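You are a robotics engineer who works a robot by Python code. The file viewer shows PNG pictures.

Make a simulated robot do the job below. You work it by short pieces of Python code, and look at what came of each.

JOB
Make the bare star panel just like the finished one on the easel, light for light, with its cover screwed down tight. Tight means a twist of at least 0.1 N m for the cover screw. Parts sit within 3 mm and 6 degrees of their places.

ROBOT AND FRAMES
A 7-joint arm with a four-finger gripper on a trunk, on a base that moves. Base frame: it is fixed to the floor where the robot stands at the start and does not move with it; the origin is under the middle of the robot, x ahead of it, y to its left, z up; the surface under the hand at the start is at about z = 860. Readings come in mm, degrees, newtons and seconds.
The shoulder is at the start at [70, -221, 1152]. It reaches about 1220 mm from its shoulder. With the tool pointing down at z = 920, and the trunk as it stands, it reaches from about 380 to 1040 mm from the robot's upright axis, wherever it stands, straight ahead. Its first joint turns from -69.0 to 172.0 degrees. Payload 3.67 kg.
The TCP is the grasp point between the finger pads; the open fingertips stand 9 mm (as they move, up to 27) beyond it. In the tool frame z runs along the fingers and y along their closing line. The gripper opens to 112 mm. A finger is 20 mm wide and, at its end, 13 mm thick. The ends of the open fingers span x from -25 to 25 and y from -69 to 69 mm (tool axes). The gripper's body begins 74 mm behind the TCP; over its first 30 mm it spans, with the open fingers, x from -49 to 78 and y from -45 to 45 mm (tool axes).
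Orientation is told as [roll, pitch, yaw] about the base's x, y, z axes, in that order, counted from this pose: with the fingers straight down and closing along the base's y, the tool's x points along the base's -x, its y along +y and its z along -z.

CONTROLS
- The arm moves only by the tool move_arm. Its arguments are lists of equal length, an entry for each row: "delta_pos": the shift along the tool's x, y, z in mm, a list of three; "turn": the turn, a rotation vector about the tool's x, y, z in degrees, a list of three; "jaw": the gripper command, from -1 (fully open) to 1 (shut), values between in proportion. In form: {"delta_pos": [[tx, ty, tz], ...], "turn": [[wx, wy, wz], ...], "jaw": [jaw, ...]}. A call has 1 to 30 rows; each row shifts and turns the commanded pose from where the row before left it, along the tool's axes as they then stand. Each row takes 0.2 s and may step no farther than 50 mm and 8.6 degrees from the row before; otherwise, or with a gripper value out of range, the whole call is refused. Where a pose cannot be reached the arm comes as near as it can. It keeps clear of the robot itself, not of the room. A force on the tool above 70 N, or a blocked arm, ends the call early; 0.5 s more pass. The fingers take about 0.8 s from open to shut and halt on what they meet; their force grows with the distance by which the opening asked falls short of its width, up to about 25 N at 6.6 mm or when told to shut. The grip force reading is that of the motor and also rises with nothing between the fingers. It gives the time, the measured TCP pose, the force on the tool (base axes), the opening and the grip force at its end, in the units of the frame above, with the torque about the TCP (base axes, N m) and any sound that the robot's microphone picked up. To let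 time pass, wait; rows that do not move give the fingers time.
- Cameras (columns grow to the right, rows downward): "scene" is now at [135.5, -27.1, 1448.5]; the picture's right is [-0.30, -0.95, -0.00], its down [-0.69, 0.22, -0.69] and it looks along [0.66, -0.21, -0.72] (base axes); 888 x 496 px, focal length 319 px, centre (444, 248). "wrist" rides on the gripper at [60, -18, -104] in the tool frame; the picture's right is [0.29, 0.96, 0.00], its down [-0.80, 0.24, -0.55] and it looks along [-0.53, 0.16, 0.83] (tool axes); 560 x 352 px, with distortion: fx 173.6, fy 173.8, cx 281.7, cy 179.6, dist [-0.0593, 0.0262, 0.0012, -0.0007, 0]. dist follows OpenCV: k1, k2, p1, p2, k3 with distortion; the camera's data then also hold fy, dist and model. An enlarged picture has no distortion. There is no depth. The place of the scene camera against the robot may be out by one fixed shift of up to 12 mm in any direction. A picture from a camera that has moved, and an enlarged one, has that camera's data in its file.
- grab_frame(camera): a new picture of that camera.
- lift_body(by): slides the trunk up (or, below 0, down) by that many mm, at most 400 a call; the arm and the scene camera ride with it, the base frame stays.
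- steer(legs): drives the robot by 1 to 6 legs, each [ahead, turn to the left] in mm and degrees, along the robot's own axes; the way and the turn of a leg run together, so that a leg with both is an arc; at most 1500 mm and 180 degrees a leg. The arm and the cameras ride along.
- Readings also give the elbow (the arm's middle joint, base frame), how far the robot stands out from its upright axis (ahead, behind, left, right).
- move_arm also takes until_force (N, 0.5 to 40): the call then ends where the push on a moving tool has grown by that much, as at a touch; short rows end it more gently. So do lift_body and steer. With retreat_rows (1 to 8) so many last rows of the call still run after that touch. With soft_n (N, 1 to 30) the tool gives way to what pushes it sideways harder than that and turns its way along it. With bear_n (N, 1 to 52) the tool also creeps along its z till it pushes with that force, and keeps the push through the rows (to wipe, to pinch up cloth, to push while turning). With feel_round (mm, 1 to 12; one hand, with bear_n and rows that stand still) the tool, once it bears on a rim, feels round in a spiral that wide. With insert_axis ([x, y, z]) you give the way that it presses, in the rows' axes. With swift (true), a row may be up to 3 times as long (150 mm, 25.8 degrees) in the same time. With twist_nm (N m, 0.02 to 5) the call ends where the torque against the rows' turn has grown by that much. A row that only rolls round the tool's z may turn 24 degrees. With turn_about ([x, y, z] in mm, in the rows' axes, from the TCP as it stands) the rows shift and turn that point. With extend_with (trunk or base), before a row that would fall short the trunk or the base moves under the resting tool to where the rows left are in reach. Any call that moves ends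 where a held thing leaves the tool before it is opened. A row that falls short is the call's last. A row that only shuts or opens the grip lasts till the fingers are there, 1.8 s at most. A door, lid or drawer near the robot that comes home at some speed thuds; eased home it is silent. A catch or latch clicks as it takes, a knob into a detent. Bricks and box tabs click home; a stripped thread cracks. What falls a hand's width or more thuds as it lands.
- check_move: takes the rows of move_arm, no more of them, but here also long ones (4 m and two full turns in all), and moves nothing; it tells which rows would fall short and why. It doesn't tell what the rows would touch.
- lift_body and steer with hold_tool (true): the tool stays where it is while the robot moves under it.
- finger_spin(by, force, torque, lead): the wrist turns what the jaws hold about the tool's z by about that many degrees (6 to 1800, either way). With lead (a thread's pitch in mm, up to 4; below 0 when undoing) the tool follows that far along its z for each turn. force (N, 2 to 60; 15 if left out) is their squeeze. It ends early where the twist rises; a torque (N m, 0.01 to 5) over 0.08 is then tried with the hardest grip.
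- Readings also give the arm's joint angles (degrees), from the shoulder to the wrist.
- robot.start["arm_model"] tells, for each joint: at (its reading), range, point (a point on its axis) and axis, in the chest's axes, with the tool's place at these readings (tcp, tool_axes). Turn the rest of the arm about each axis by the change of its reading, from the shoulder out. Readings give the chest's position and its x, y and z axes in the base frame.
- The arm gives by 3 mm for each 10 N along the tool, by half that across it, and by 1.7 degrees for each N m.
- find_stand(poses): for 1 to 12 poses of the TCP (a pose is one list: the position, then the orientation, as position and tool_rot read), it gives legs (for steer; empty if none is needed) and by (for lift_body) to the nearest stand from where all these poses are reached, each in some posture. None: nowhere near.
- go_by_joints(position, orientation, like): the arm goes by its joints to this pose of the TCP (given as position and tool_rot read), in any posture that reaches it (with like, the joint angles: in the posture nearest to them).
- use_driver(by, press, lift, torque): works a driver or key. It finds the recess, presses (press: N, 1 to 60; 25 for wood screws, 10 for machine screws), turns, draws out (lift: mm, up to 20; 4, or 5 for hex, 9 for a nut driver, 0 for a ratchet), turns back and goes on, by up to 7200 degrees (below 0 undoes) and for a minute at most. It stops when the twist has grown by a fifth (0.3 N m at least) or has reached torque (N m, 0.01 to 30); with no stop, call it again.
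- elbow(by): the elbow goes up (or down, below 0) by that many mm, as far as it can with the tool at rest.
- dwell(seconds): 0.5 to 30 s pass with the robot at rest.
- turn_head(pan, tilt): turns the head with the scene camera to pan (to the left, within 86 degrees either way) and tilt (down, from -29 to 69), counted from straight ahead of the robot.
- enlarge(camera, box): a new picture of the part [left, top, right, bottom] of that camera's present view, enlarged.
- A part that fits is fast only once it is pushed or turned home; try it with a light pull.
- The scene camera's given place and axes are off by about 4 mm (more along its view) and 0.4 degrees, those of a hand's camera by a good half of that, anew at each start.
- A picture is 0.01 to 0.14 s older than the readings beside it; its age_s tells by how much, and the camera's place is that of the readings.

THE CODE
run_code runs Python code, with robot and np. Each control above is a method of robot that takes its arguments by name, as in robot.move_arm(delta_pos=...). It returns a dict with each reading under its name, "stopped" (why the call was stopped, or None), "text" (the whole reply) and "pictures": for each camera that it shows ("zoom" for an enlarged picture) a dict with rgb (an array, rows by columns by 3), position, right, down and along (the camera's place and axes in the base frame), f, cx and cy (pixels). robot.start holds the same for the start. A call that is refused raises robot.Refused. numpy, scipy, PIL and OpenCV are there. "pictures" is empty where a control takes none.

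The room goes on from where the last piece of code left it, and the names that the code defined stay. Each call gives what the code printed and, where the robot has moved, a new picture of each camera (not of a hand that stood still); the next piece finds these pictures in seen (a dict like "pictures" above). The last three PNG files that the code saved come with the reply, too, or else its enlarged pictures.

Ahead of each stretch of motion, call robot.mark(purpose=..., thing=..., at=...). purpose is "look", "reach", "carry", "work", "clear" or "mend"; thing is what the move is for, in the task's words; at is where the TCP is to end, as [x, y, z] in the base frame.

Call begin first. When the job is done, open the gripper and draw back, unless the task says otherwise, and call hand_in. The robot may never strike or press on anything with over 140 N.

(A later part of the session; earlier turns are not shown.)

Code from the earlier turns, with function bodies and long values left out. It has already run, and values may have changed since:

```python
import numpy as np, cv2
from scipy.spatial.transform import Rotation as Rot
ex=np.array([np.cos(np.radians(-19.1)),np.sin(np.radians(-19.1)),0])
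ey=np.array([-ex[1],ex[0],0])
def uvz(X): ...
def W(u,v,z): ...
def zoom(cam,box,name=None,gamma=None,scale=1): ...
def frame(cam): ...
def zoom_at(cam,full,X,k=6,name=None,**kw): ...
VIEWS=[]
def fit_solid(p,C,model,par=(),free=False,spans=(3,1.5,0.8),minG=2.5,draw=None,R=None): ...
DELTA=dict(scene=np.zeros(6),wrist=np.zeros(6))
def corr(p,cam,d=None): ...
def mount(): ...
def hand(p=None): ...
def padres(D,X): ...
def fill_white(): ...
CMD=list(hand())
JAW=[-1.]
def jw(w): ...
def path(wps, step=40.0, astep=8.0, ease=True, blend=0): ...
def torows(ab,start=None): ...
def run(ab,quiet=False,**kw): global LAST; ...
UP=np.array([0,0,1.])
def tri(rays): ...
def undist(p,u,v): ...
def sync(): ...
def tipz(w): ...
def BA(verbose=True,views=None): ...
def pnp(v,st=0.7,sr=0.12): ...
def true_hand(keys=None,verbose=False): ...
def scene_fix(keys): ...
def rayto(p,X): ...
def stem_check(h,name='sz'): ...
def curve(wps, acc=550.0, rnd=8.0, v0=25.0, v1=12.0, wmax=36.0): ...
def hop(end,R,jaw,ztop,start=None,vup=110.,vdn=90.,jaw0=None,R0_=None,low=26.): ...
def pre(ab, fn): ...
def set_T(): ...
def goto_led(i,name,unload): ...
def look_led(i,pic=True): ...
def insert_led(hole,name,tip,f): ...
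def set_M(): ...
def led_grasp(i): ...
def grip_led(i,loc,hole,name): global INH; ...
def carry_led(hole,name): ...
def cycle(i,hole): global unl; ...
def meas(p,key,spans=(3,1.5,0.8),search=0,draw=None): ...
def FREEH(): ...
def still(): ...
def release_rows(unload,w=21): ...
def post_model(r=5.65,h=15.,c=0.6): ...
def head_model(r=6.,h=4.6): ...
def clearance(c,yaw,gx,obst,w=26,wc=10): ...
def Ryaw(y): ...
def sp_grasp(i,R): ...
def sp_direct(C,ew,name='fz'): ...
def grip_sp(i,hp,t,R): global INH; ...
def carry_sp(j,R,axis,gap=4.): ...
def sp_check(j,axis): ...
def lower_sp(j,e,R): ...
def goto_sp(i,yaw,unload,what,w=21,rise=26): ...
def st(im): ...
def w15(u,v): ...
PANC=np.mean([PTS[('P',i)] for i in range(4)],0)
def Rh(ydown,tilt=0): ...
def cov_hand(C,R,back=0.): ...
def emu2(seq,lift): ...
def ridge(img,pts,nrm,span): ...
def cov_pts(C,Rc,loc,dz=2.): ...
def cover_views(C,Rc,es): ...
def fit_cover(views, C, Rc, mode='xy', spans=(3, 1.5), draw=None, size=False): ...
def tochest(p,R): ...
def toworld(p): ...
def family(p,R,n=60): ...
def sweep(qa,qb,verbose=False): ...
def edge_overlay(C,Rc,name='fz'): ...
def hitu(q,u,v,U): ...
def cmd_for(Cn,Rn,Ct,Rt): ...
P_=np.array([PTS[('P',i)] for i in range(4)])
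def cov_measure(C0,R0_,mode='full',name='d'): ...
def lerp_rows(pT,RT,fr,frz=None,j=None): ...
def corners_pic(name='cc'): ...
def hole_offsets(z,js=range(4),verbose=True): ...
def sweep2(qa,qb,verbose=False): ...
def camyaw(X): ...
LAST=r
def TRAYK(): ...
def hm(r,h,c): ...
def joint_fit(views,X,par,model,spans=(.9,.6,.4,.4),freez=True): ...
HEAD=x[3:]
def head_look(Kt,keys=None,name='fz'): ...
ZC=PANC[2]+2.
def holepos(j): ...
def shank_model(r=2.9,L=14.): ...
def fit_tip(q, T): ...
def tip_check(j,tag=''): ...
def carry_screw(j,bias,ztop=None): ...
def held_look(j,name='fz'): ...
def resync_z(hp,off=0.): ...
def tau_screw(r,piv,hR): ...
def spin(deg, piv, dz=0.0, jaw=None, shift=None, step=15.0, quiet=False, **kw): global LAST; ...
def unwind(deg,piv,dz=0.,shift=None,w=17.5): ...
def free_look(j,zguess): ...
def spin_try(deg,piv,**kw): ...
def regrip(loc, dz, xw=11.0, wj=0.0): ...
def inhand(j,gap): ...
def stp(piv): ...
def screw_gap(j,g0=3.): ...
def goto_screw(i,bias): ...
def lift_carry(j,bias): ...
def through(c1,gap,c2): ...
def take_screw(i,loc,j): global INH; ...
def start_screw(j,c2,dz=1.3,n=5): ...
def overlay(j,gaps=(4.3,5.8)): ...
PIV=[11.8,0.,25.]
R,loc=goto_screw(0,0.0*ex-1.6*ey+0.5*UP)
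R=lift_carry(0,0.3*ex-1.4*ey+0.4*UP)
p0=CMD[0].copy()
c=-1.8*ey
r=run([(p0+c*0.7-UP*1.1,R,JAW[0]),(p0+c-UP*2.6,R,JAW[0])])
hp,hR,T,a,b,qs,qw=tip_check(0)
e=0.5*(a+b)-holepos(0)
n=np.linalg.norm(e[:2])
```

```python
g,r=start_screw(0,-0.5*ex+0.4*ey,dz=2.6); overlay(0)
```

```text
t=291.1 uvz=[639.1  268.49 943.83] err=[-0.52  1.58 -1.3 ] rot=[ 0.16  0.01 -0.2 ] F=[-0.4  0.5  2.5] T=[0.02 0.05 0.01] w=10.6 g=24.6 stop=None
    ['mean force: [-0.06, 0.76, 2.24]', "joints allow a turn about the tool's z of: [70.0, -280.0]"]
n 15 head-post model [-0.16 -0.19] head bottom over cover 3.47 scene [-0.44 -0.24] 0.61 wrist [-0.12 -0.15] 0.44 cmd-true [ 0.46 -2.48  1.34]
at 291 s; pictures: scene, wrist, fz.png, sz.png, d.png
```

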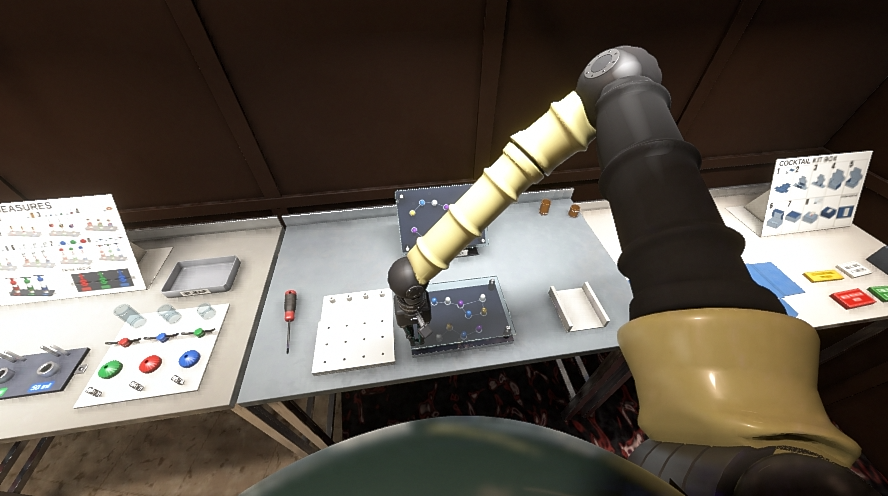

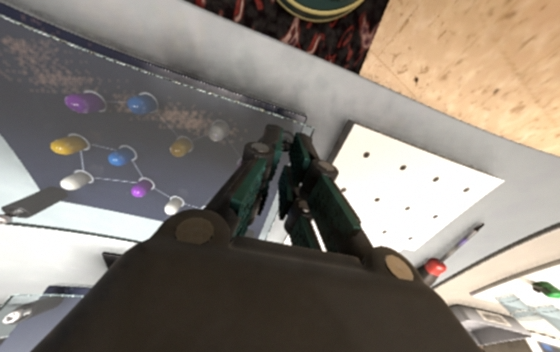

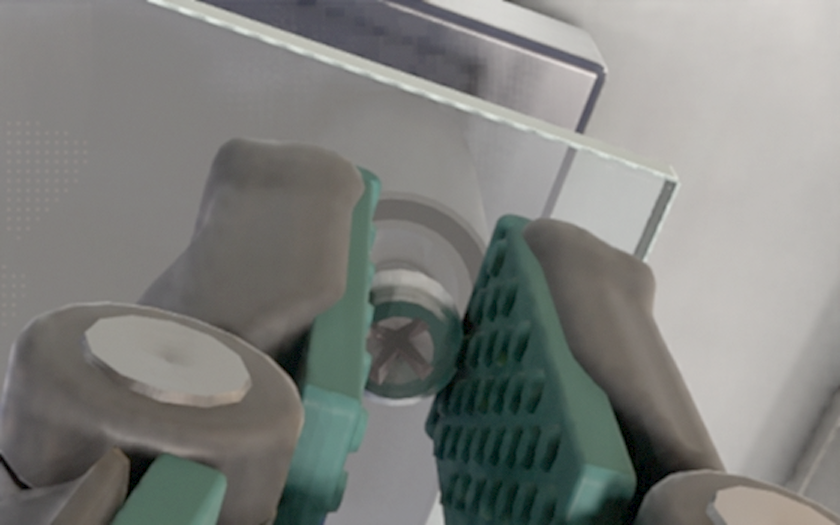

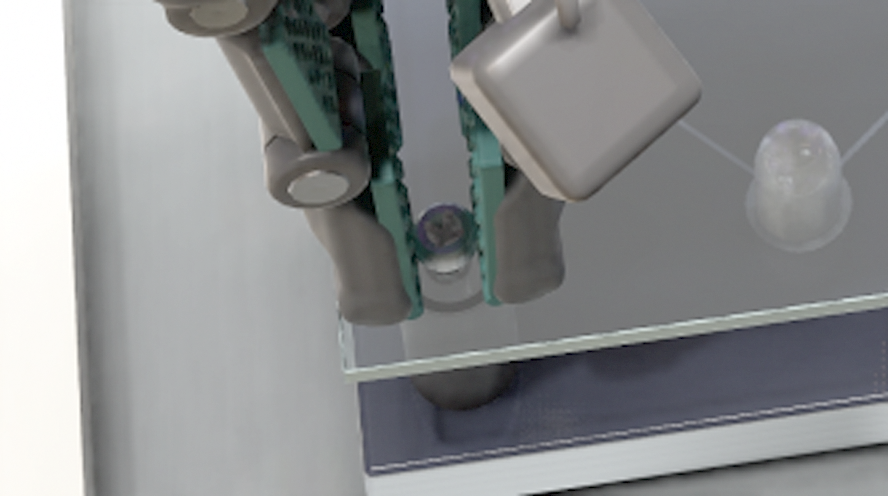

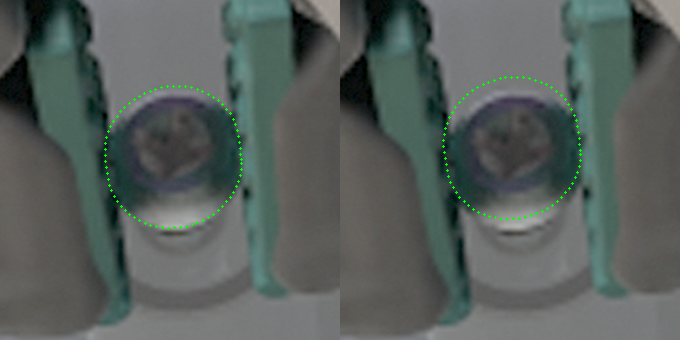

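```python
GAP={0:4.1,1:4.0,2:4.0,3:3.08}
def q7(): return LAST['joint angles'][6]
def open_look(j,pic='fz'):
    hp,hR,ew=true_hand(FREEH()+TRAYK()); n=len(VIEWS[-1]['obs']); X=np.r_[P_[j][:2],ZC+4+max(GAP[j],0)]
    fz=zoom('wrist',[250,110,325,175],pic,gamma=0.6,scale=1.5); qw=corr(fz,'wrist',DELTA['wrist']+ew)
    b=fit_solid(qw,X,hm,HEAD,spans=(1.6,1,.6,.4)); loc=hR.T@(b['C']-hp); m=hR.T@(X-hp); tips=hp[2]-29.3-ZC
    print('  look n',n,'head',loc.round(2),round(b['inl'],2),'map',m.round(2),'tips',round(tips,2),'gap est',round(GAP[j],2))
    if b['inl']<0.55 or np.linalg.norm((loc-m)[:2])>1.3:
        assert n>=3; loc=m
    return loc,tips,qw
def stroke(j,piv,deg,tw=0.18):
    h0=hand()[1]; r=spin(deg,piv,dz=min(deg/360.,max(GAP[j],0)),step=stp(piv),twist_nm=tw)
    done=deg
    if r['stopped']: done=np.degrees(Rot.from_matrix(h0.T@hand()[1]).as_rotvec())[2]%360
    GAP[j]-=done/360.; return r
def wind_back(j,piv,to=-135.,up=1.0):
    run([(CMD[0]+UP*up,CMD[1],jw(17.5))],quiet=True)
    deg=min(q7()-to,28.9*stp(piv)); return spin(-deg,piv,step=stp(piv))
def grip_head(j,xw=10.5):
    loc,tips,qw=open_look(j); want=np.clip(GAP[j]-0.8,1.5,3.0)-0.3
    assert abs(loc[1])<3 and 6<loc[0]<16 and -0.5<tips<6
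    dz=want-tips; dz=0 if abs(dz)<0.35 else dz*0.85
    e=np.array([loc[0]-xw,loc[1]-0.1]); n=np.linalg.norm(e); moved=e*(max(0,n-0.45)/n if n>0.8 else 0)
    regrip(loc,dz,xw)
    hp,hR,ew=true_hand(FREEH()+TRAYK()); m=hR.T@(np.r_[P_[j][:2],ZC+4+max(GAP[j],0)]-hp); n=len(VIEWS[-1]['obs'])
    x=loc[0]-moved[0]*1.2
    if n>=3: x=0.5*(x+m[0])
    print('  gripped: map',m.round(2),'n',n,'pivot x',round(x,2),'tips',round(hp[2]-28.9-ZC,2)); return [float(x),0.,25.]
PIV=[12.2,0.,25.]
r=stroke(0,PIV,42)
r=wind_back(0,PIV,up=1.2); print(r['joint angles'])
PIV=grip_head(0); r=stroke(0,PIV,min(140-q7(),28.9*stp(PIV))); print(r['joint angles'],GAP)
```

```text
spin 42: t=292.7 q7=143.0 err=[-2.82  2.4   0.66] rot=[ 0.11 -0.15 -0.11] F=[-0.7 -0.   3.6] Tz=0.01 tau=0.004 w=10.6 g=24.8 stop=None []
spin -263.3069814902027: t=300.0 q7=-105.4 err=[-0.45  2.14 -0.68] rot=[0.17 0.23 0.01] F=[-0.4  0.7 -1.2] Tz=0.0 tau=-0.009 w=17.6 g=0.1 stop=None []
[119.8, 2.9, 19.9, 125.3, -100.8, -18.7, -105.4]
  look n 10 head [10.91 -2.31 23.2 ] 0.54 map [11.61 -1.31 23.19] tips 1.87 gap est 3.98
  grip w 10.9 g 25.1 F [-1.7  0.7 -0.1]
  gripped: map [10.3   0.12 23.78] n 10 pivot x 10.46 tips 2.87
spin 245.6: t=306.9 q7=126.3 err=[-1.39  2.3  -0.39] rot=[-0.03 -0.25 -0.32] F=[ 1.9 -0.3 -0.6] Tz=0.0 tau=0.005 w=10.5 g=24.9 stop=None []
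[104.5, 27.6, 42.6, 123.3, -102.7, -49.4, 126.3] {0: 3.3011111111111107, 1: 4.0, 2: 4.0, 3: 3.08}
at 307 s; pictures: scene, wrist, fz.png
```

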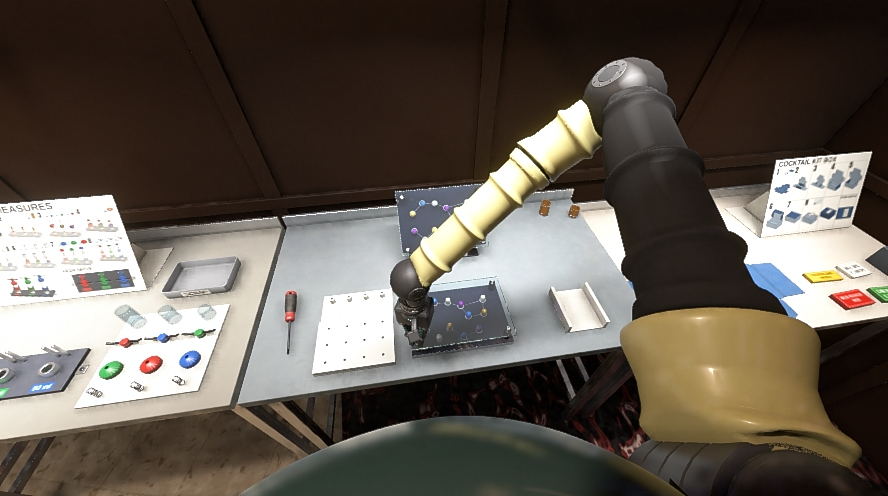

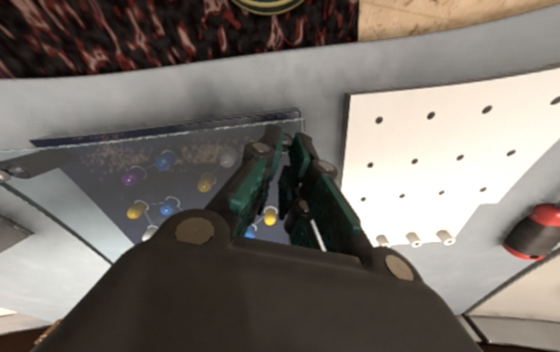

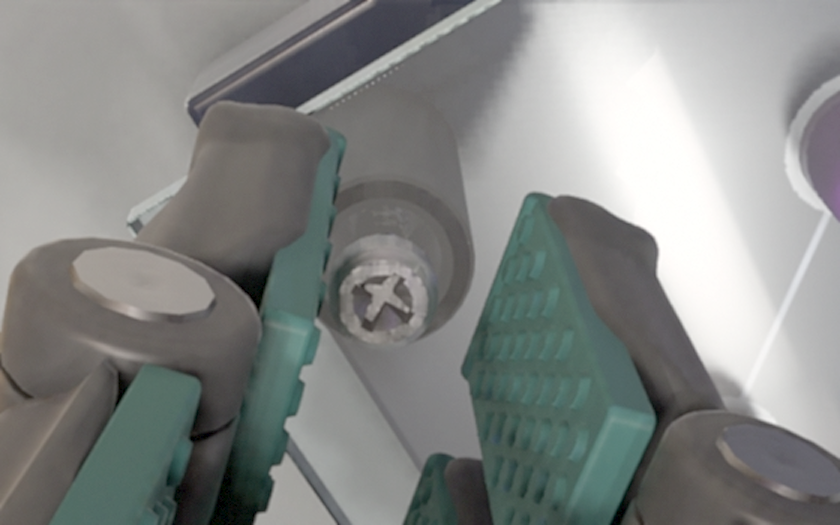

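```python
import inspect
print(GAP, PIV, q7())
print(LAST['text'])
```

```text
{0: 3.3011111111111107, 1: 4.0, 2: 4.0, 3: 3.08} [10.457911483853767, 0.0, 25.0] 126.3
time_s: 306.9
position: [687.1, 42.2, 944.2]
tool_rot: [0.0, -0.1, -41.5]
wrist_force: [1.7, -0.9, -0.6]
torque: [-0.03, -0.09, 0.0]
gripper_width: 10.5
grasp_force: 24.9
joint angles: [104.5, 27.6, 42.6, 123.3, -102.7, -49.4, 126.3]
elbow: [617.1, -312.3, 1482.5]
joints allow a turn about the tool's z of: [50.0, -360.0]
trunk travel left (down, up): [-837.0, 3.0]
robot x, y, heading: [171.9, 217.0, -10.1]
stands out: [624.0, 280.0, 300.0, 533.0]
chest position: [169.9, 217.0, 1393.8]
chest axes: [[0.9841, -0.1778, -0.0005], [0.1778, 0.9841, 0.0], [0.0005, 0.0, 1.0]]
head pan, tilt: [-17.5, 46.3]
at 307 s; pictures: none, as the robot has not moved
```

```python
robot.mark(purpose='work',thing='cover screw',at=[float(x) for x in CMD[0]])
for k in range(2):
    wind_back(0,PIV)
    PIV=grip_head(0)
    r=stroke(0,PIV,min(140-q7(),28.9*stp(PIV)))
    print(GAP)
    if r['stopped']: break
```

```text
spin -261.3: t=313.1 q7=-121.5 err=[-0.98  2.05  2.17] rot=[-0.22  0.01  0.18] F=[1.  0.5 0.3] Tz=-0.01 tau=-0.003 w=17.4 g=0.0 stop=None []
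  look n 7 head [10.26  0.18 25.95] 0.73 map [10.84  0.5  25.95] tips 3.96 gap est 3.3
  grip w 10.4 g 24.6 F [-1.3  0.4  0. ]
  gripped: map [10.36  0.45 23.18] n 6 pivot x 10.31 tips 1.58
spin 261.4: t=320.0 q7=125.7 err=[-1.23  2.1   0.9 ] rot=[ 0.39  0.2  -0.35] F=[-1.1  3.5  0.4] Tz=-0.03 tau=-0.001 w=10.4 g=25.0 stop=None []
{0: 2.5749999999999997, 1: 4.0, 2: 4.0, 3: 3.08}
spin -260.7: t=326.6 q7=-119.7 err=[-0.45  3.71  1.91] rot=[ 0.15  0.03 -0.02] F=[0.6 0.6 0.5] Tz=0.04 tau=0.042 w=17.9 g=0.1 stop=None []
  look n 7 head [10.03  0.63 25.5 ] 0.68 map [10.53  0.91 25.5 ] tips 2.73 gap est 2.57
  grip w 10.7 g 24.7 F [ 0.8 -1.  -0.5]
  gripped: map [11.28  0.45 24.48] n 7 pivot x 10.66 tips 2.1
spin 259.2: t=333.6 q7=124.3 err=[0.71 2.02 1.24] rot=[-0.14 -0.08 -0.4 ] F=[ 1.4 -0.4  0.5] Tz=0.0 tau=0.002 w=10.7 g=24.9 stop=None []
{0: 1.8549999999999998, 1: 4.0, 2: 4.0, 3: 3.08}
at 334 s; pictures: scene, wrist, fz.png
```

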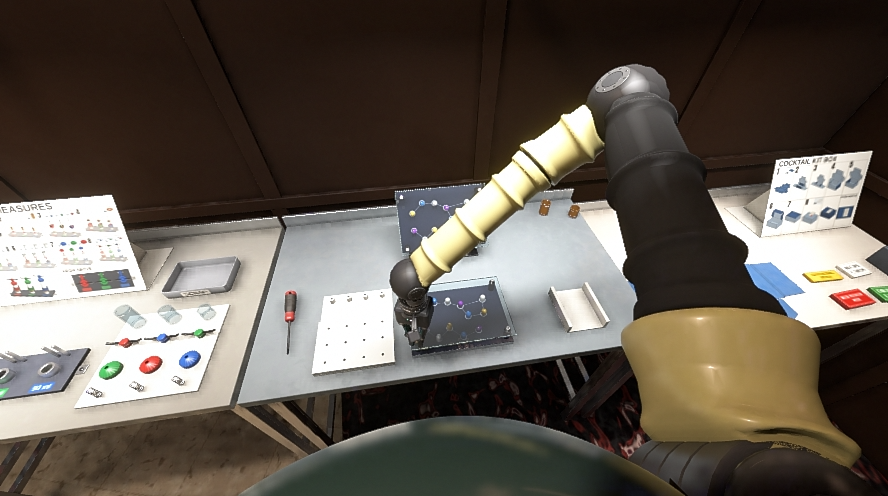

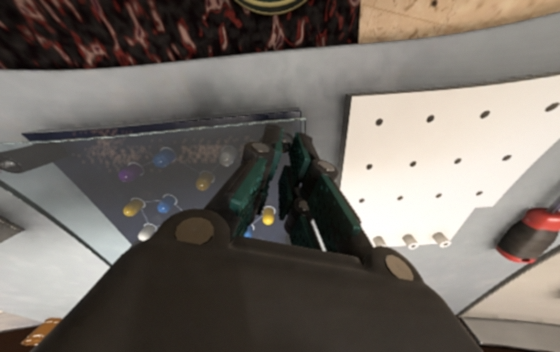

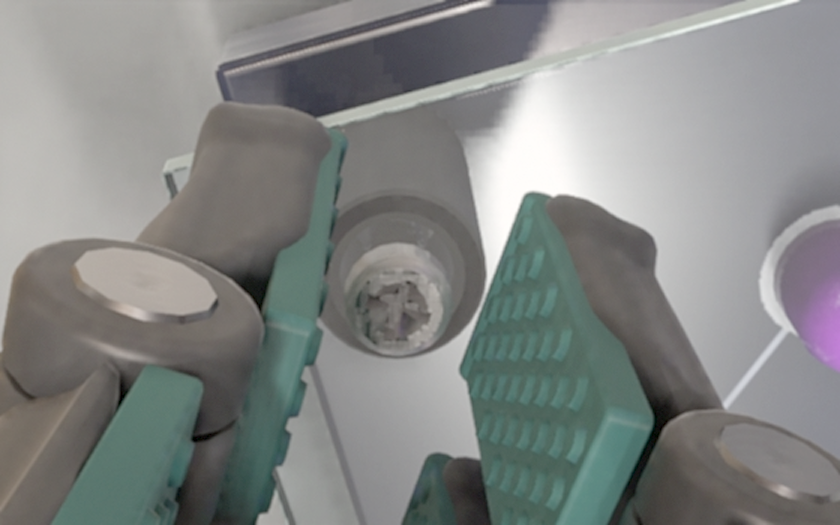

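```python
for k in range(2):
    wind_back(0,PIV)
    PIV=grip_head(0)
    r=stroke(0,PIV,min(140-q7(),28.9*stp(PIV)))
    print(GAP)
    if r['stopped']: break
```

```text
spin -259.4: t=339.9 q7=-121.8 err=[0.55 3.02 1.73] rot=[0.15 0.19 0.1 ] F=[-0.3  0.1 -0.5] Tz=0.0 tau=-0.004 w=18.2 g=0.0 stop=None []
  look n 7 head [10.    0.36 26.23] 0.69 map [10.48  0.69 26.23] tips 2.75 gap est 1.85
  grip w 11.0 g 24.6 F [-1.3 -1.5  0.5]
  gripped: map [10.81  0.14 24.45] n 6 pivot x 10.41 tips 1.42
spin 260.6: t=346.9 q7=125.5 err=[-0.32  2.52  1.78] rot=[ 0.38 -0.12 -0.3 ] F=[ 2.5 -1.6  0. ] Tz=-0.04 tau=-0.045 w=10.4 g=24.9 stop=None []
{0: 1.1311111111111107, 1: 4.0, 2: 4.0, 3: 3.08}
spin -260.2: t=353.2 q7=-121.7 err=[-0.72  3.93  2.01] rot=[0.31 0.17 0.21] F=[ 0.7  1.  -0.1] Tz=0.0 tau=0.001 w=17.2 g=0.1 stop=None []
  look n 7 head [ 9.98  1.82 25.95] 0.53 map [10.83  0.95 25.95] tips 1.74 gap est 1.13
  grip w 10.5 g 24.6 F [-0.9  0.7  0.5]
  gripped: map [ 9.96  0.39 25.57] n 7 pivot x 10.29 tips 1.71
spin 260.4: t=360.4 q7=125.5 err=[-1.61  2.18  2.44] rot=[ 0.23 -0.1  -0.32] F=[-1.4  2.9 -1.5] Tz=0.0 tau=0.022 w=10.5 g=24.8 stop=None []
{0: 0.40777777777777746, 1: 4.0, 2: 4.0, 3: 3.08}
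at 360 s; pictures: scene, wrist, fz.png
```

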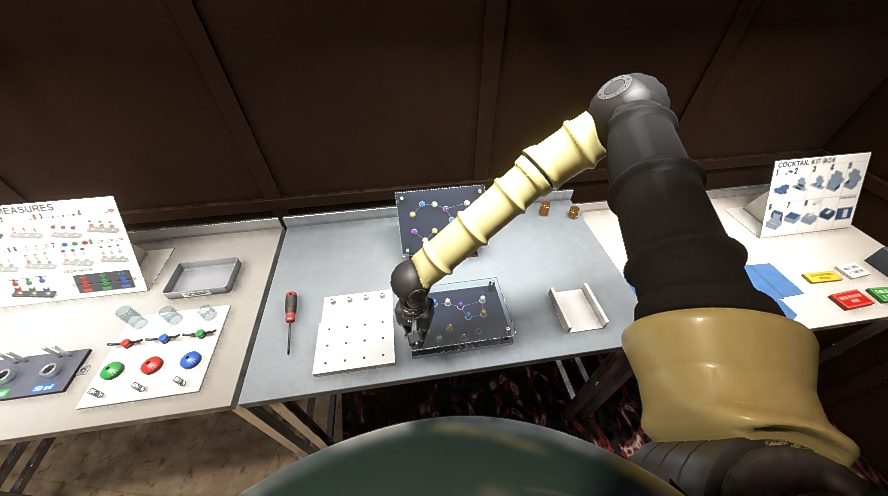

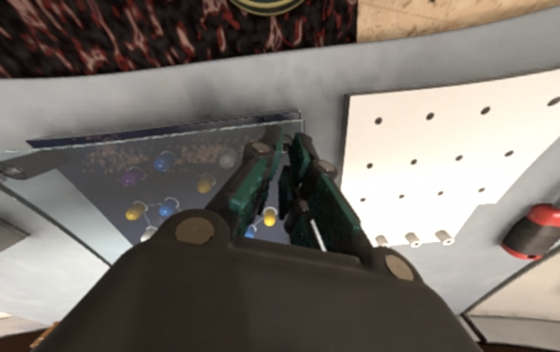

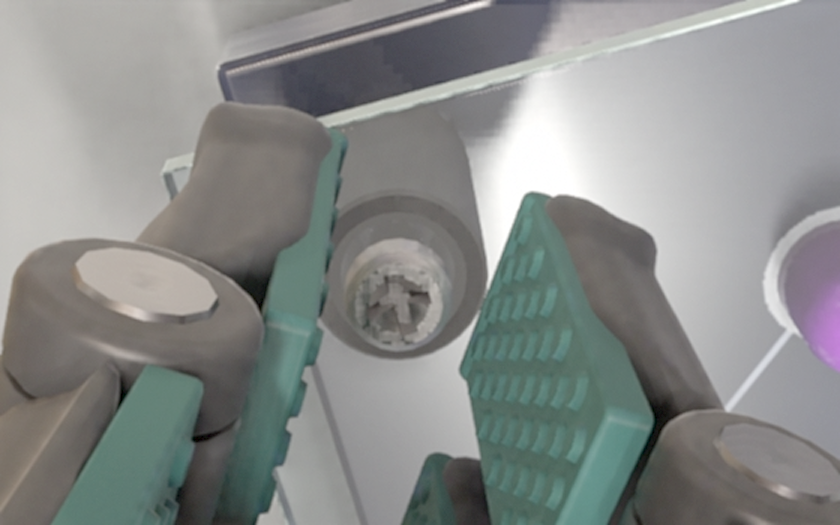

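```python
wind_back(0,PIV)
PIV=grip_head(0)
zoom('wrist',[250,110,325,175],'fa',gamma=0.6,scale=1.5)
r=stroke(0,PIV,min(140-q7(),28.9*stp(PIV)))
print(GAP); print(r['text'])
zoom('wrist',[250,110,325,175],'fb',gamma=0.6,scale=1.5);
```

```text
spin -260.2: t=367.4 q7=-119.1 err=[0.27 1.32 3.4 ] rot=[ 0.22 -0.12 -0.12] F=[-0.1  0.2  0. ] Tz=-0.01 tau=-0.012 w=17.6 g=0.0 stop=None []
  look n 7 head [10.6  -0.78 27.24] 0.83 map [11.04 -0.58 27.24] tips 2.28 gap est 0.41
  grip w 0.0 g 18.3 F [ 0.1 -1.3  3.5]
Traceback (most recent call last):
  File "code108", line 3, in <module>
    PIV=grip_head(0)
  File "code104", line 25, in grip_head
    regrip(loc,dz,xw)
    ~~~~~~^^^^^^^^^^^
  File "code88", line 8, in regrip
    print('  grip w',r['gripper_width'],'g',r['grasp_force'],'F',uvz(r['wrist_force']).round(1)); assert r['gripper_width']>8
                                                                                                         ^^^^^^^^^^^^^^^^^^^^
AssertionError
at 369 s; pictures: scene, wrist, fz.png
```

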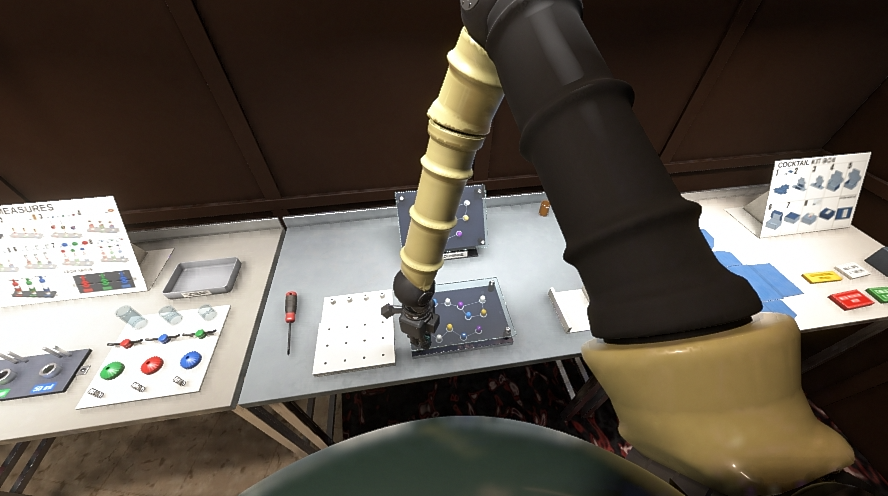

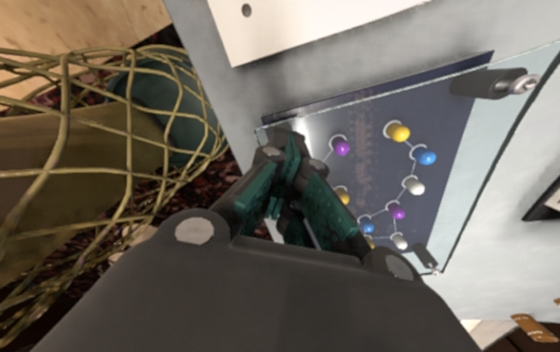

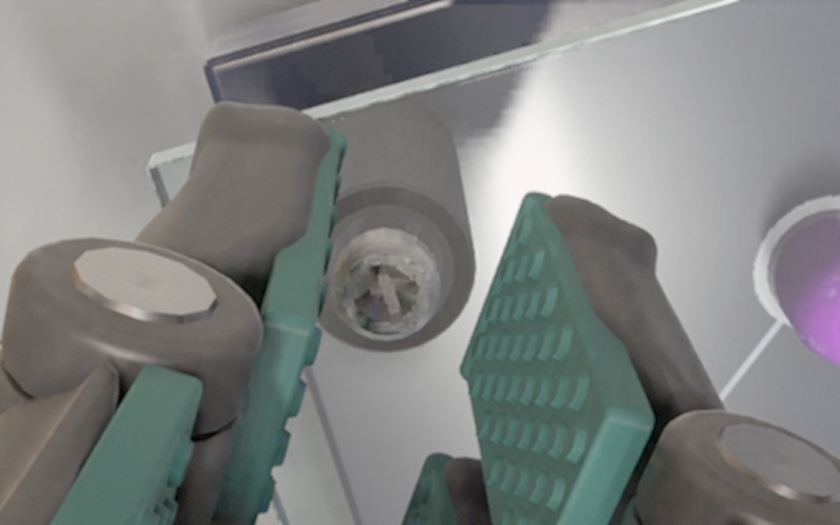

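```python
print(LAST['text'])
for k in range(3):
    hp,hR,ew=true_hand(FREEH()+TRAYK()); print(uvz(hp).round(2), len(VIEWS[-1]['obs']), 'hz-ZC',round(hp[2]-ZC,2), (hR.T@(np.r_[P_[0][:2],ZC+4]-hp)).round(2))
print(uvz(CMD[0]), uvz(hand()[0]))
zoom('wrist',[250,110,325,175],'fa',gamma=0.6,scale=1.5);
```

```text
time_s: 369.0
position: [671.7, 41.1, 945.0]
tool_rot: [-0.1, 0.0, -141.1]
wrist_force: [-0.3, -1.3, 3.5]
mean force: [-0.58, 0.15, 2.74]
torque: [0.05, 0.03, 0.01]
gripper_width: 0.0
grasp_force: 18.3
joint angles: [119.6, 2.5, 19.5, 125.0, -101.1, -18.5, -119.7]
elbow: [656.9, -103.1, 1618.3]
joints allow a turn about the tool's z of: [310.0, -120.0]
trunk travel left (down, up): [-841.0, -1.0]
robot x, y, heading: [171.9, 217.1, -10.1]
stands out: [620.0, 280.0, 300.0, 311.0]
chest position: [169.5, 216.6, 1396.7]
chest axes: [[0.9841, -0.1779, -0.0002], [0.1779, 0.9841, 0.0004], [0.0001, -0.0004, 1.0]]
head pan, tilt: [-17.5, 46.3]
[621.47 260.04 944.67] 8 hz-ZC 31.67 [10.77 -0.24 27.68]
[621.47 260.04 944.67] 8 hz-ZC 31.67 [10.77 -0.24 27.68]
[621.47 260.04 944.67] 8 hz-ZC 31.67 [10.77 -0.24 27.68]
[620.629 257.9   940.999] [621.003 260.759 944.221]
at 369 s; pictures: fa.png
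```

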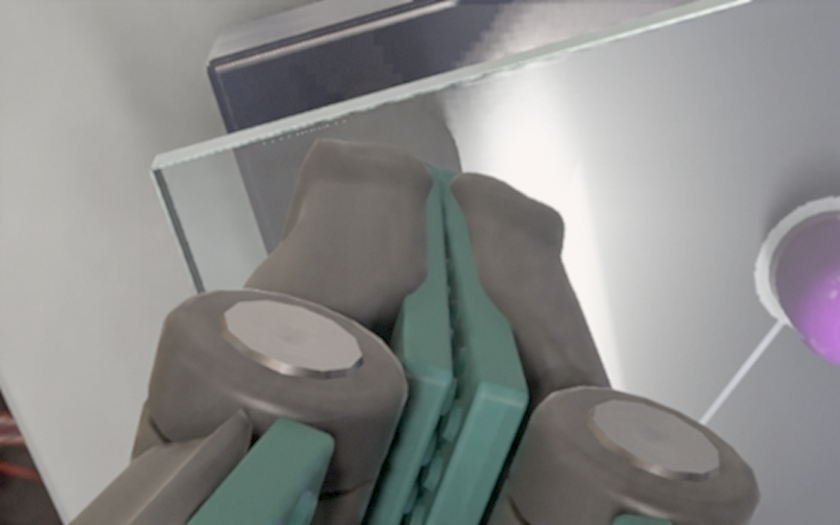

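```python
robot.mark(purpose='mend',thing='cover screw',at=[float(x) for x in CMD[0]-UP*2])
r=run([(CMD[0]+UP*0.3,CMD[1],jw(17.5))])
loc,tips,qw=open_look(0)
p0=CMD[0].copy(); h0=true_hand(FREEH()+TRAYK())[0]
rows=[(p0-UP*0.35*(k+1),CMD[1],jw(17.5)) for k in range(13)]
r=run(rows,until_force=2.0)
print(r['text'])
hp,hR,ew=true_hand(FREEH()+TRAYK()); print('hz-ZC before',h0[2]-ZC,'after',hp[2]-ZC)
zoom('wrist',[250,110,325,175],'fa',gamma=0.6,scale=1.5);
```

```text
t=369.8 uvz=[619.12 260.74 944.48] err=[-1.51  2.84  3.19] rot=[ 0.01  0.04 -0.03] F=[0.1 0.8 0.4] T=[-0.01  0.01  0.01] w=18.0 g=0.1 stop=None
    ["joints allow a turn about the tool's z of: [310.0, -120.0]"]
  look n 7 head [10.04  0.69 26.84] 0.83 map [10.38  0.97 26.84] tips 1.92 gap est 0.41
t=371.6 uvz=[619.38 261.78 946.26] err=[-1.25  3.88  9.51] rot=[ 0.03  0.01 -0.  ] F=[-1.1  0.1  0.1] T=[-0.01  0.01  0.01] w=18.0 g=0.1 stop=stopped in row 7: the force on the tool changed by as much as was asked; the commanded pose now lies on the row's line, as far along as the tool got
    ["joints allow a turn about the tool's z of: [310.0, -120.0]", "stopped in row 7: the force on the tool changed by as much as was asked; the commanded pose now lies on the row's line, as far along as the tool got"]
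time_s: 371.6
position: [671.4, 41.9, 945.1]
tool_rot: [-0.1, 0.0, -141.1]
wrist_force: [-1.0, 0.4, 0.1]
torque: [-0.01, 0.01, 0.01]
gripper_width: 18.0
grasp_force: 0.1
joint angles: [119.6, 2.8, 19.8, 125.0, -100.8, -18.8, -120.1]
elbow: [659.8, -110.1, 1618.3]
joints allow a turn about the tool's z of: [310.0, -120.0]
trunk travel left (down, up): [-841.0, -1.0]
robot x, y, heading: [171.9, 217.1, -10.1]
stands out: [619.0, 280.0, 300.0, 313.0]
chest position: [169.7, 217.1, 1395.6]
chest axes: [[0.9841, -0.1778, -0.0001], [0.1778, 0.9841, 0.0002], [0.0001, -0.0002, 1.0]]
head pan, tilt: [-17.5, 46.3]
stopped in row 7: the force on the tool changed by as much as was asked; the commanded pose now lies on the row's line, as far along as the tool got
hz-ZC before 31.223444836244198 after 32.6110817086784
at 372 s; pictures: scene, wrist, fz.png, fa.png
```

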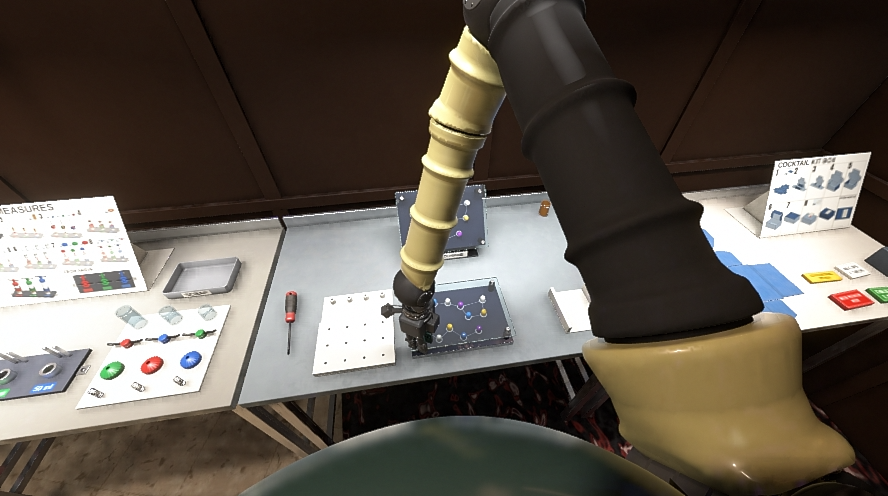

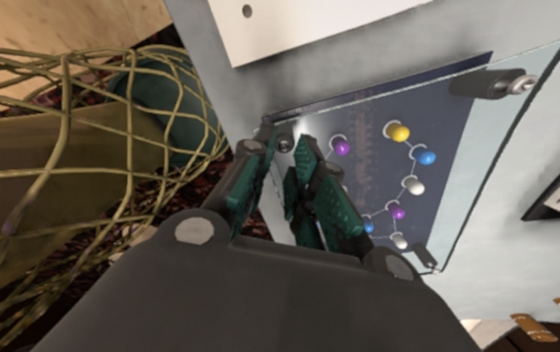

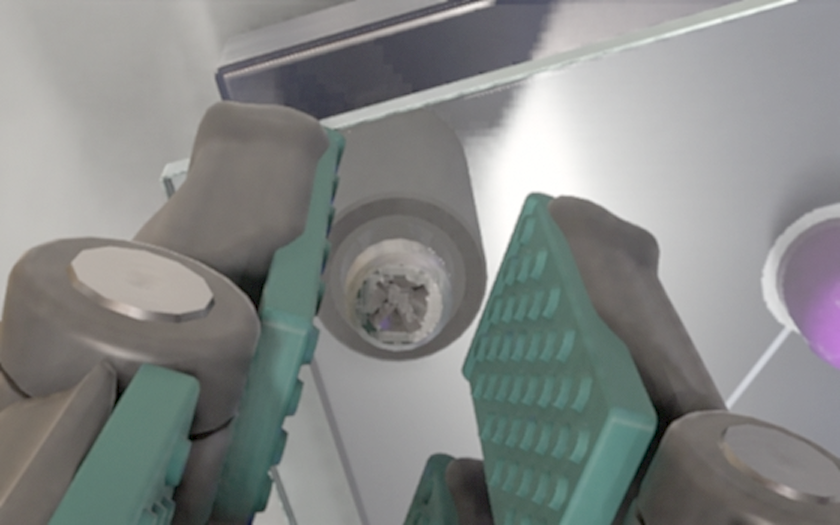

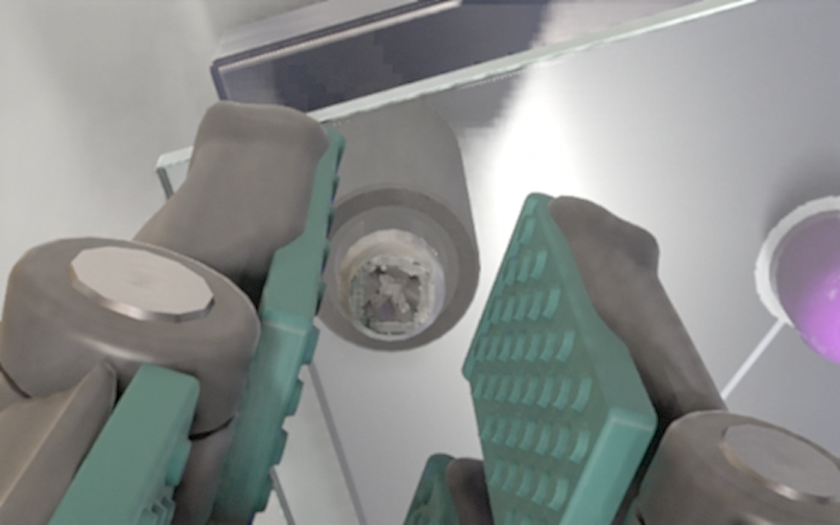

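```python
CMD[0][2]=hp[2]-2.0
def seat_tips(j,xw=10.5,want=0.2,tol=0.25):
    # bring the open tips to just over the cover, centred on the head
    for it in range(3):
        loc,tips,qw=open_look(j); dz=want-tips
        R=CMD[1]; e=np.array([loc[0]-xw,loc[1]-0.1,0.]); n=np.linalg.norm(e); c=R@e*max(0,n-0.45)/max(n,1e-6) if n>0.8 else np.zeros(3)
        if tips<want+tol and n<1.2: break
        if tips<want+tol: dz=0
        p=CMD[0]+c+UP*dz*0.9; w=15.5
        r=run([(CMD[0]+(p-CMD[0])*0.6,R,jw(w)),(p,R,jw(w))],quiet=True); print('   down',round(dz,2),'F',uvz(r['wrist_force']).round(1))
    return loc,tips
loc,tips=seat_tips(0)
r=run([(CMD[0],CMD[1],jw(0))])
hp,hR,ew=true_hand(FREEH()+TRAYK()); m=hR.T@(np.r_[P_[0][:2],ZC+4]-hp); print('hz-ZC',hp[2]-ZC,m.round(2))
zoom('wrist',[250,110,325,175],'fa',gamma=0.6,scale=1.5);
```

```text
look n 7 head [10.31 -0.08 28.22] 0.87 map [10.65  0.12 28.22] tips 3.31 gap est 0.41
   down -3.11 F [0.7 0.1 0.3]
  look n 7 head [ 9.2  -0.28 26.24] 0.8 map [ 9.57 -0.15 26.24] tips 1.33 gap est 0.41
   down -1.13 F [0.2 0.3 0.6]
  look n 7 head [11.35  0.48 25.13] 0.65 map [11.71  0.79 25.13] tips 0.21 gap est 0.41
t=374.1 uvz=[619.35 259.21 942.72] err=[-0.6   1.91  2.93] rot=[-0.06 -0.07  0.05] F=[ 0.2 -0.7 -0.1] T=[ 0.02 -0.02 -0.02] w=11.0 g=25.1 stop=None
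    ['mean force: [0.31, 0.04, 0.62]', "joints allow a turn about the tool's z of: [310.0, -120.0]"]
hz-ZC 29.696991829831177 [11.35  0.12 25.7 ]
at 374 s; pictures: scene, wrist, fz.png, fa.png
```

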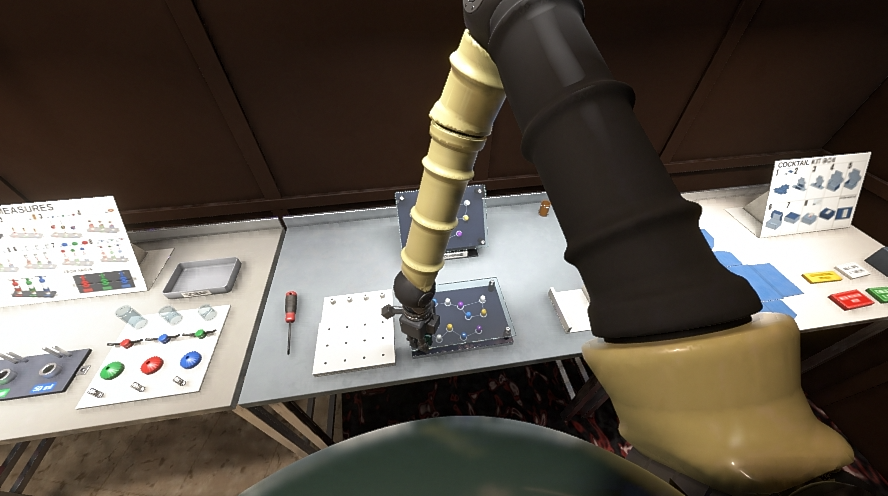

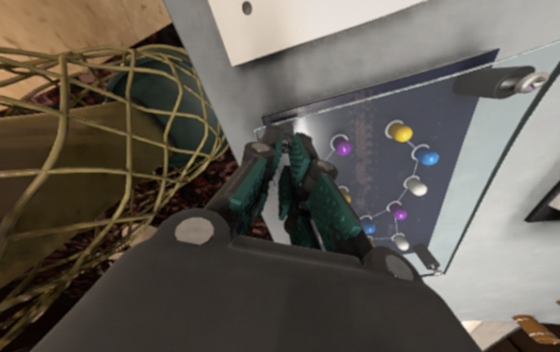

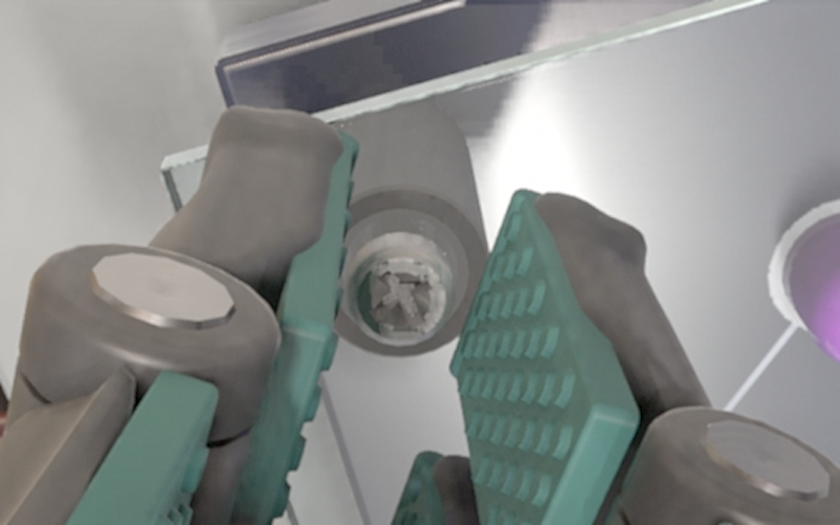

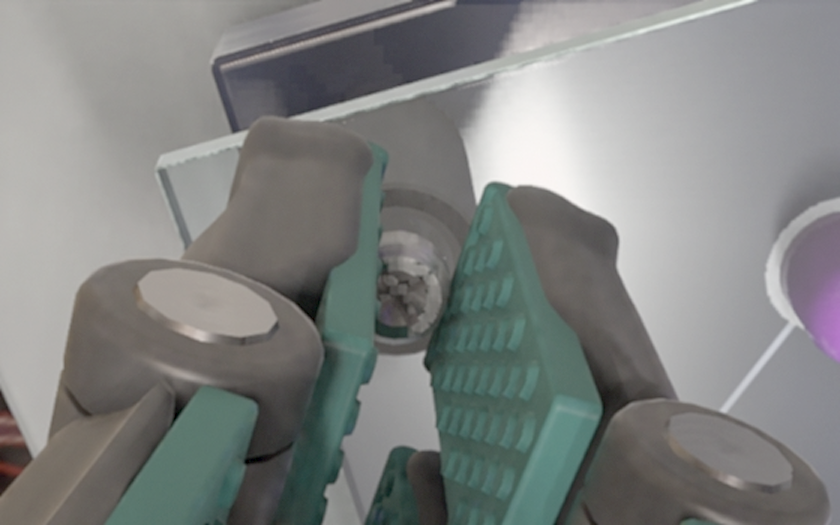

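```python
robot.mark(purpose='work',thing='cover screw',at=[float(x) for x in CMD[0]])
PIV=[11.1,0.,25.]
r=stroke(0,PIV,min(140-q7(),28.9*stp(PIV)),tw=0.18)
print(GAP); print(r['text'])
hp,hR,ew=true_hand(FREEH()+TRAYK()); m=hR.T@(np.r_[P_[0][:2],ZC+4]-hp); print('hz-ZC',hp[2]-ZC,m.round(2))
zoom('wrist',[250,110,325,175],'fb',gamma=0.6,scale=1.5);
```

```text
spin 259.3: t=381.4 q7=123.5 err=[-0.68  2.88  3.58] rot=[0.16 0.09 0.18] F=[0.3 4.  0.5] Tz=0.02 tau=0.063 w=11.0 g=24.5 stop=None []
{0: -0.31250000000000033, 1: 4.0, 2: 4.0, 3: 3.08}
time_s: 381.4
position: [689.7, 42.2, 942.5]
tool_rot: [0.2, 0.2, -40.2]
wrist_force: [1.6, 3.7, 0.5]
torque: [0.05, -0.05, 0.02]
gripper_width: 11.0
grasp_force: 24.5
joint angles: [101.3, 30.1, 46.0, 122.9, -103.7, -52.7, 123.5]
elbow: [607.2, -327.0, 1457.3]
joints allow a turn about the tool's z of: [50.0, -360.0]
trunk travel left (down, up): [-841.0, -1.0]
robot x, y, heading: [171.9, 217.1, -10.1]
stands out: [623.0, 280.0, 300.0, 553.0]
chest position: [170.7, 217.2, 1395.7]
chest axes: [[0.9841, -0.1776, -0.0003], [0.1776, 0.9841, 0.0003], [0.0003, -0.0003, 1.0]]
head pan, tilt: [-17.5, 46.3]
hz-ZC 29.725311849665673 [10.51  0.38 25.75]
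at 381 s; pictures: scene, wrist, fb.png
```

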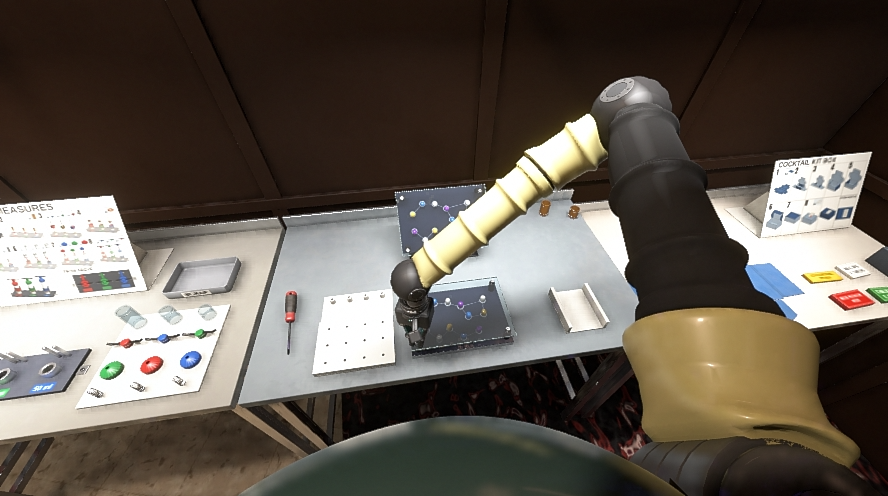

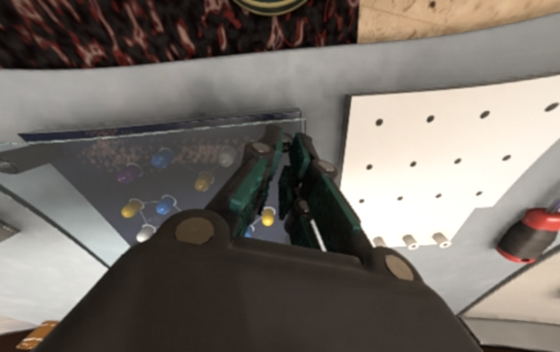

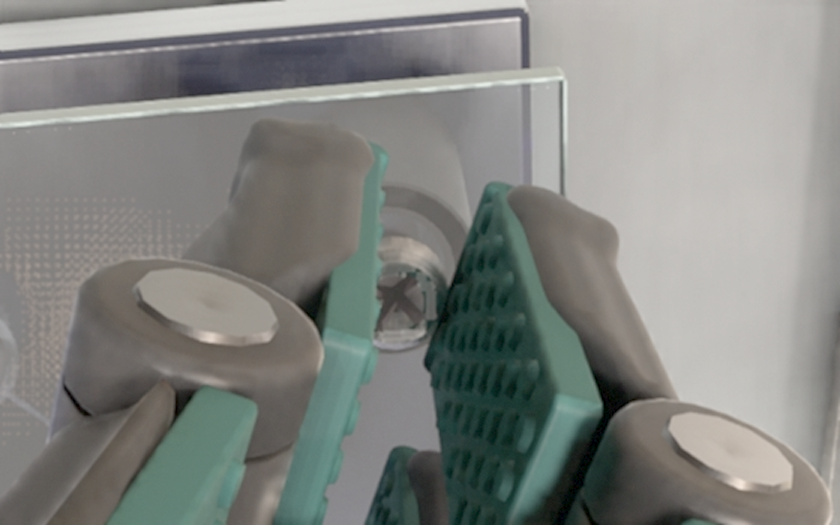

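```python
def rest_tau(piv,n=3,s=0.5):
    out=[]
    for k in range(n):
        r=robot.dwell(seconds=s); hR=hand()[1]; F=np.array(r.get('mean force',r['wrist_force'])); T_=np.array(r['torque'])
        out.append(np.r_[F,T_,(T_-np.cross(hR@np.array(piv)/1000.,F))[2]])
    out=np.array(out); print(out.round(3)); print('mean tau',out[:,-1].mean().round(3)); return r
r=rest_tau(PIV,2); print(r['text'])
from PIL import Image
p=zoom('wrist',[276,143,298,163],'fc',gamma=0.6,scale=1.0)
```

```text
[[-0.2    3.2   -0.27   0.03   0.01   0.     0.026]
 [-0.22   2.62  -0.03   0.03   0.01  -0.01   0.011]]
mean tau 0.018
time_s: 382.4
position: [689.7, 42.2, 942.5]
tool_rot: [0.2, 0.2, -40.3]
wrist_force: [-0.6, 2.3, 0.9]
mean force: [-0.22, 2.62, -0.03]
torque: [0.03, 0.01, -0.01]
gripper_width: 11.0
grasp_force: 24.3
joint angles: [101.3, 30.1, 46.0, 122.9, -103.6, -52.6, 123.6]
elbow: [607.2, -327.0, 1457.3]
trunk travel left (down, up): [-841.0, -1.0]
robot x, y, heading: [171.9, 217.1, -10.1]
stands out: [623.0, 280.0, 300.0, 553.0]
chest position: [170.6, 217.3, 1395.8]
chest axes: [[0.984, -0.1779, -0.0003], [0.1779, 0.984, 0.0002], [0.0002, -0.0003, 1.0]]
head pan, tilt: [-17.5, 46.3]
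at 382 s; pictures: scene, wrist, fc.png
```

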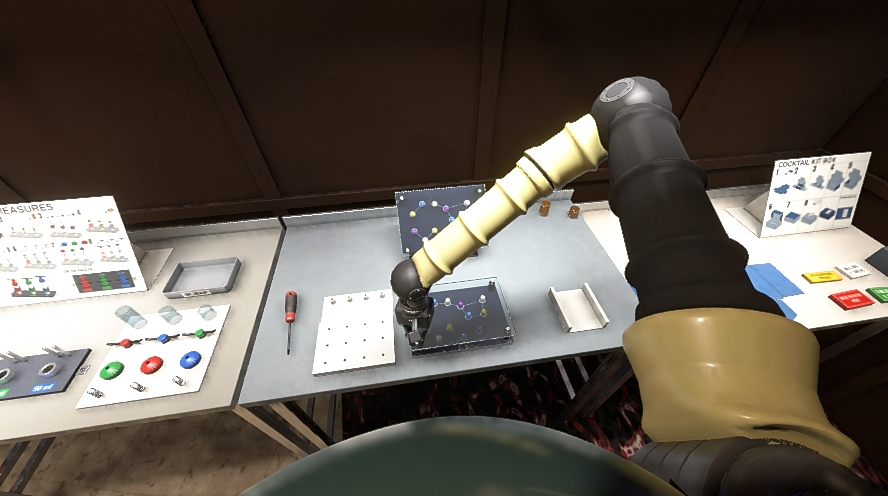

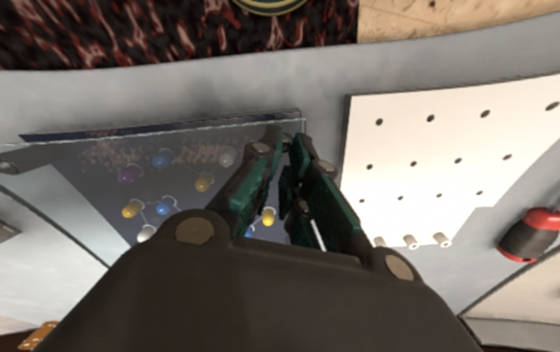

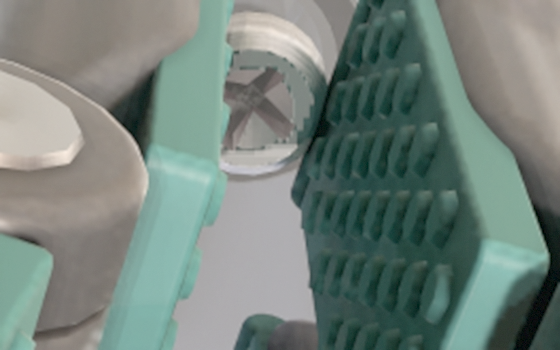

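```python
r=spin(35,PIV,dz=0.1,step=5,twist_nm=0.12); GAP[0]-=0.1
print(r['text'])
hp,hR,ew=true_hand(FREEH()+TRAYK()); m=hR.T@(np.r_[P_[0][:2],ZC+4]-hp); print('hz-ZC',hp[2]-ZC,m.round(2))
p2=zoom('wrist',[276,143,298,163],'fd',gamma=0.6,scale=1.0)
```

```text
spin 35: t=385.1 q7=158.0 err=[0.21 2.89 3.68] rot=[ 0.33 -0.02  0.17] F=[2.9 3.2 2.4] Tz=-0.07 tau=-0.023 w=11.0 g=25.1 stop=None []
time_s: 385.1
position: [682.3, 39.2, 943.2]
tool_rot: [0.1, 0.4, -75.2]
wrist_force: [3.8, 2.1, 2.4]
torque: [0.05, -0.1, -0.07]
gripper_width: 11.0
grasp_force: 25.1
joint angles: [98.3, 32.7, 49.1, 123.5, -105.7, -55.8, 158.0]
elbow: [595.2, -347.1, 1435.6]
joints allow a turn about the tool's z of: [20.0, -360.0]
trunk travel left (down, up): [-841.0, -1.0]
robot x, y, heading: [171.9, 217.1, -10.1]
stands out: [617.0, 280.0, 300.0, 574.0]
chest position: [170.3, 217.3, 1397.8]
chest axes: [[0.9841, -0.1777, -0.0003], [0.1777, 0.9841, 0.0001], [0.0003, -0.0001, 1.0]]
head pan, tilt: [-17.5, 46.3]
hz-ZC 29.741644304507076 [10.26  0.73 25.79]
at 385 s; pictures: scene, wrist, fd.png
```

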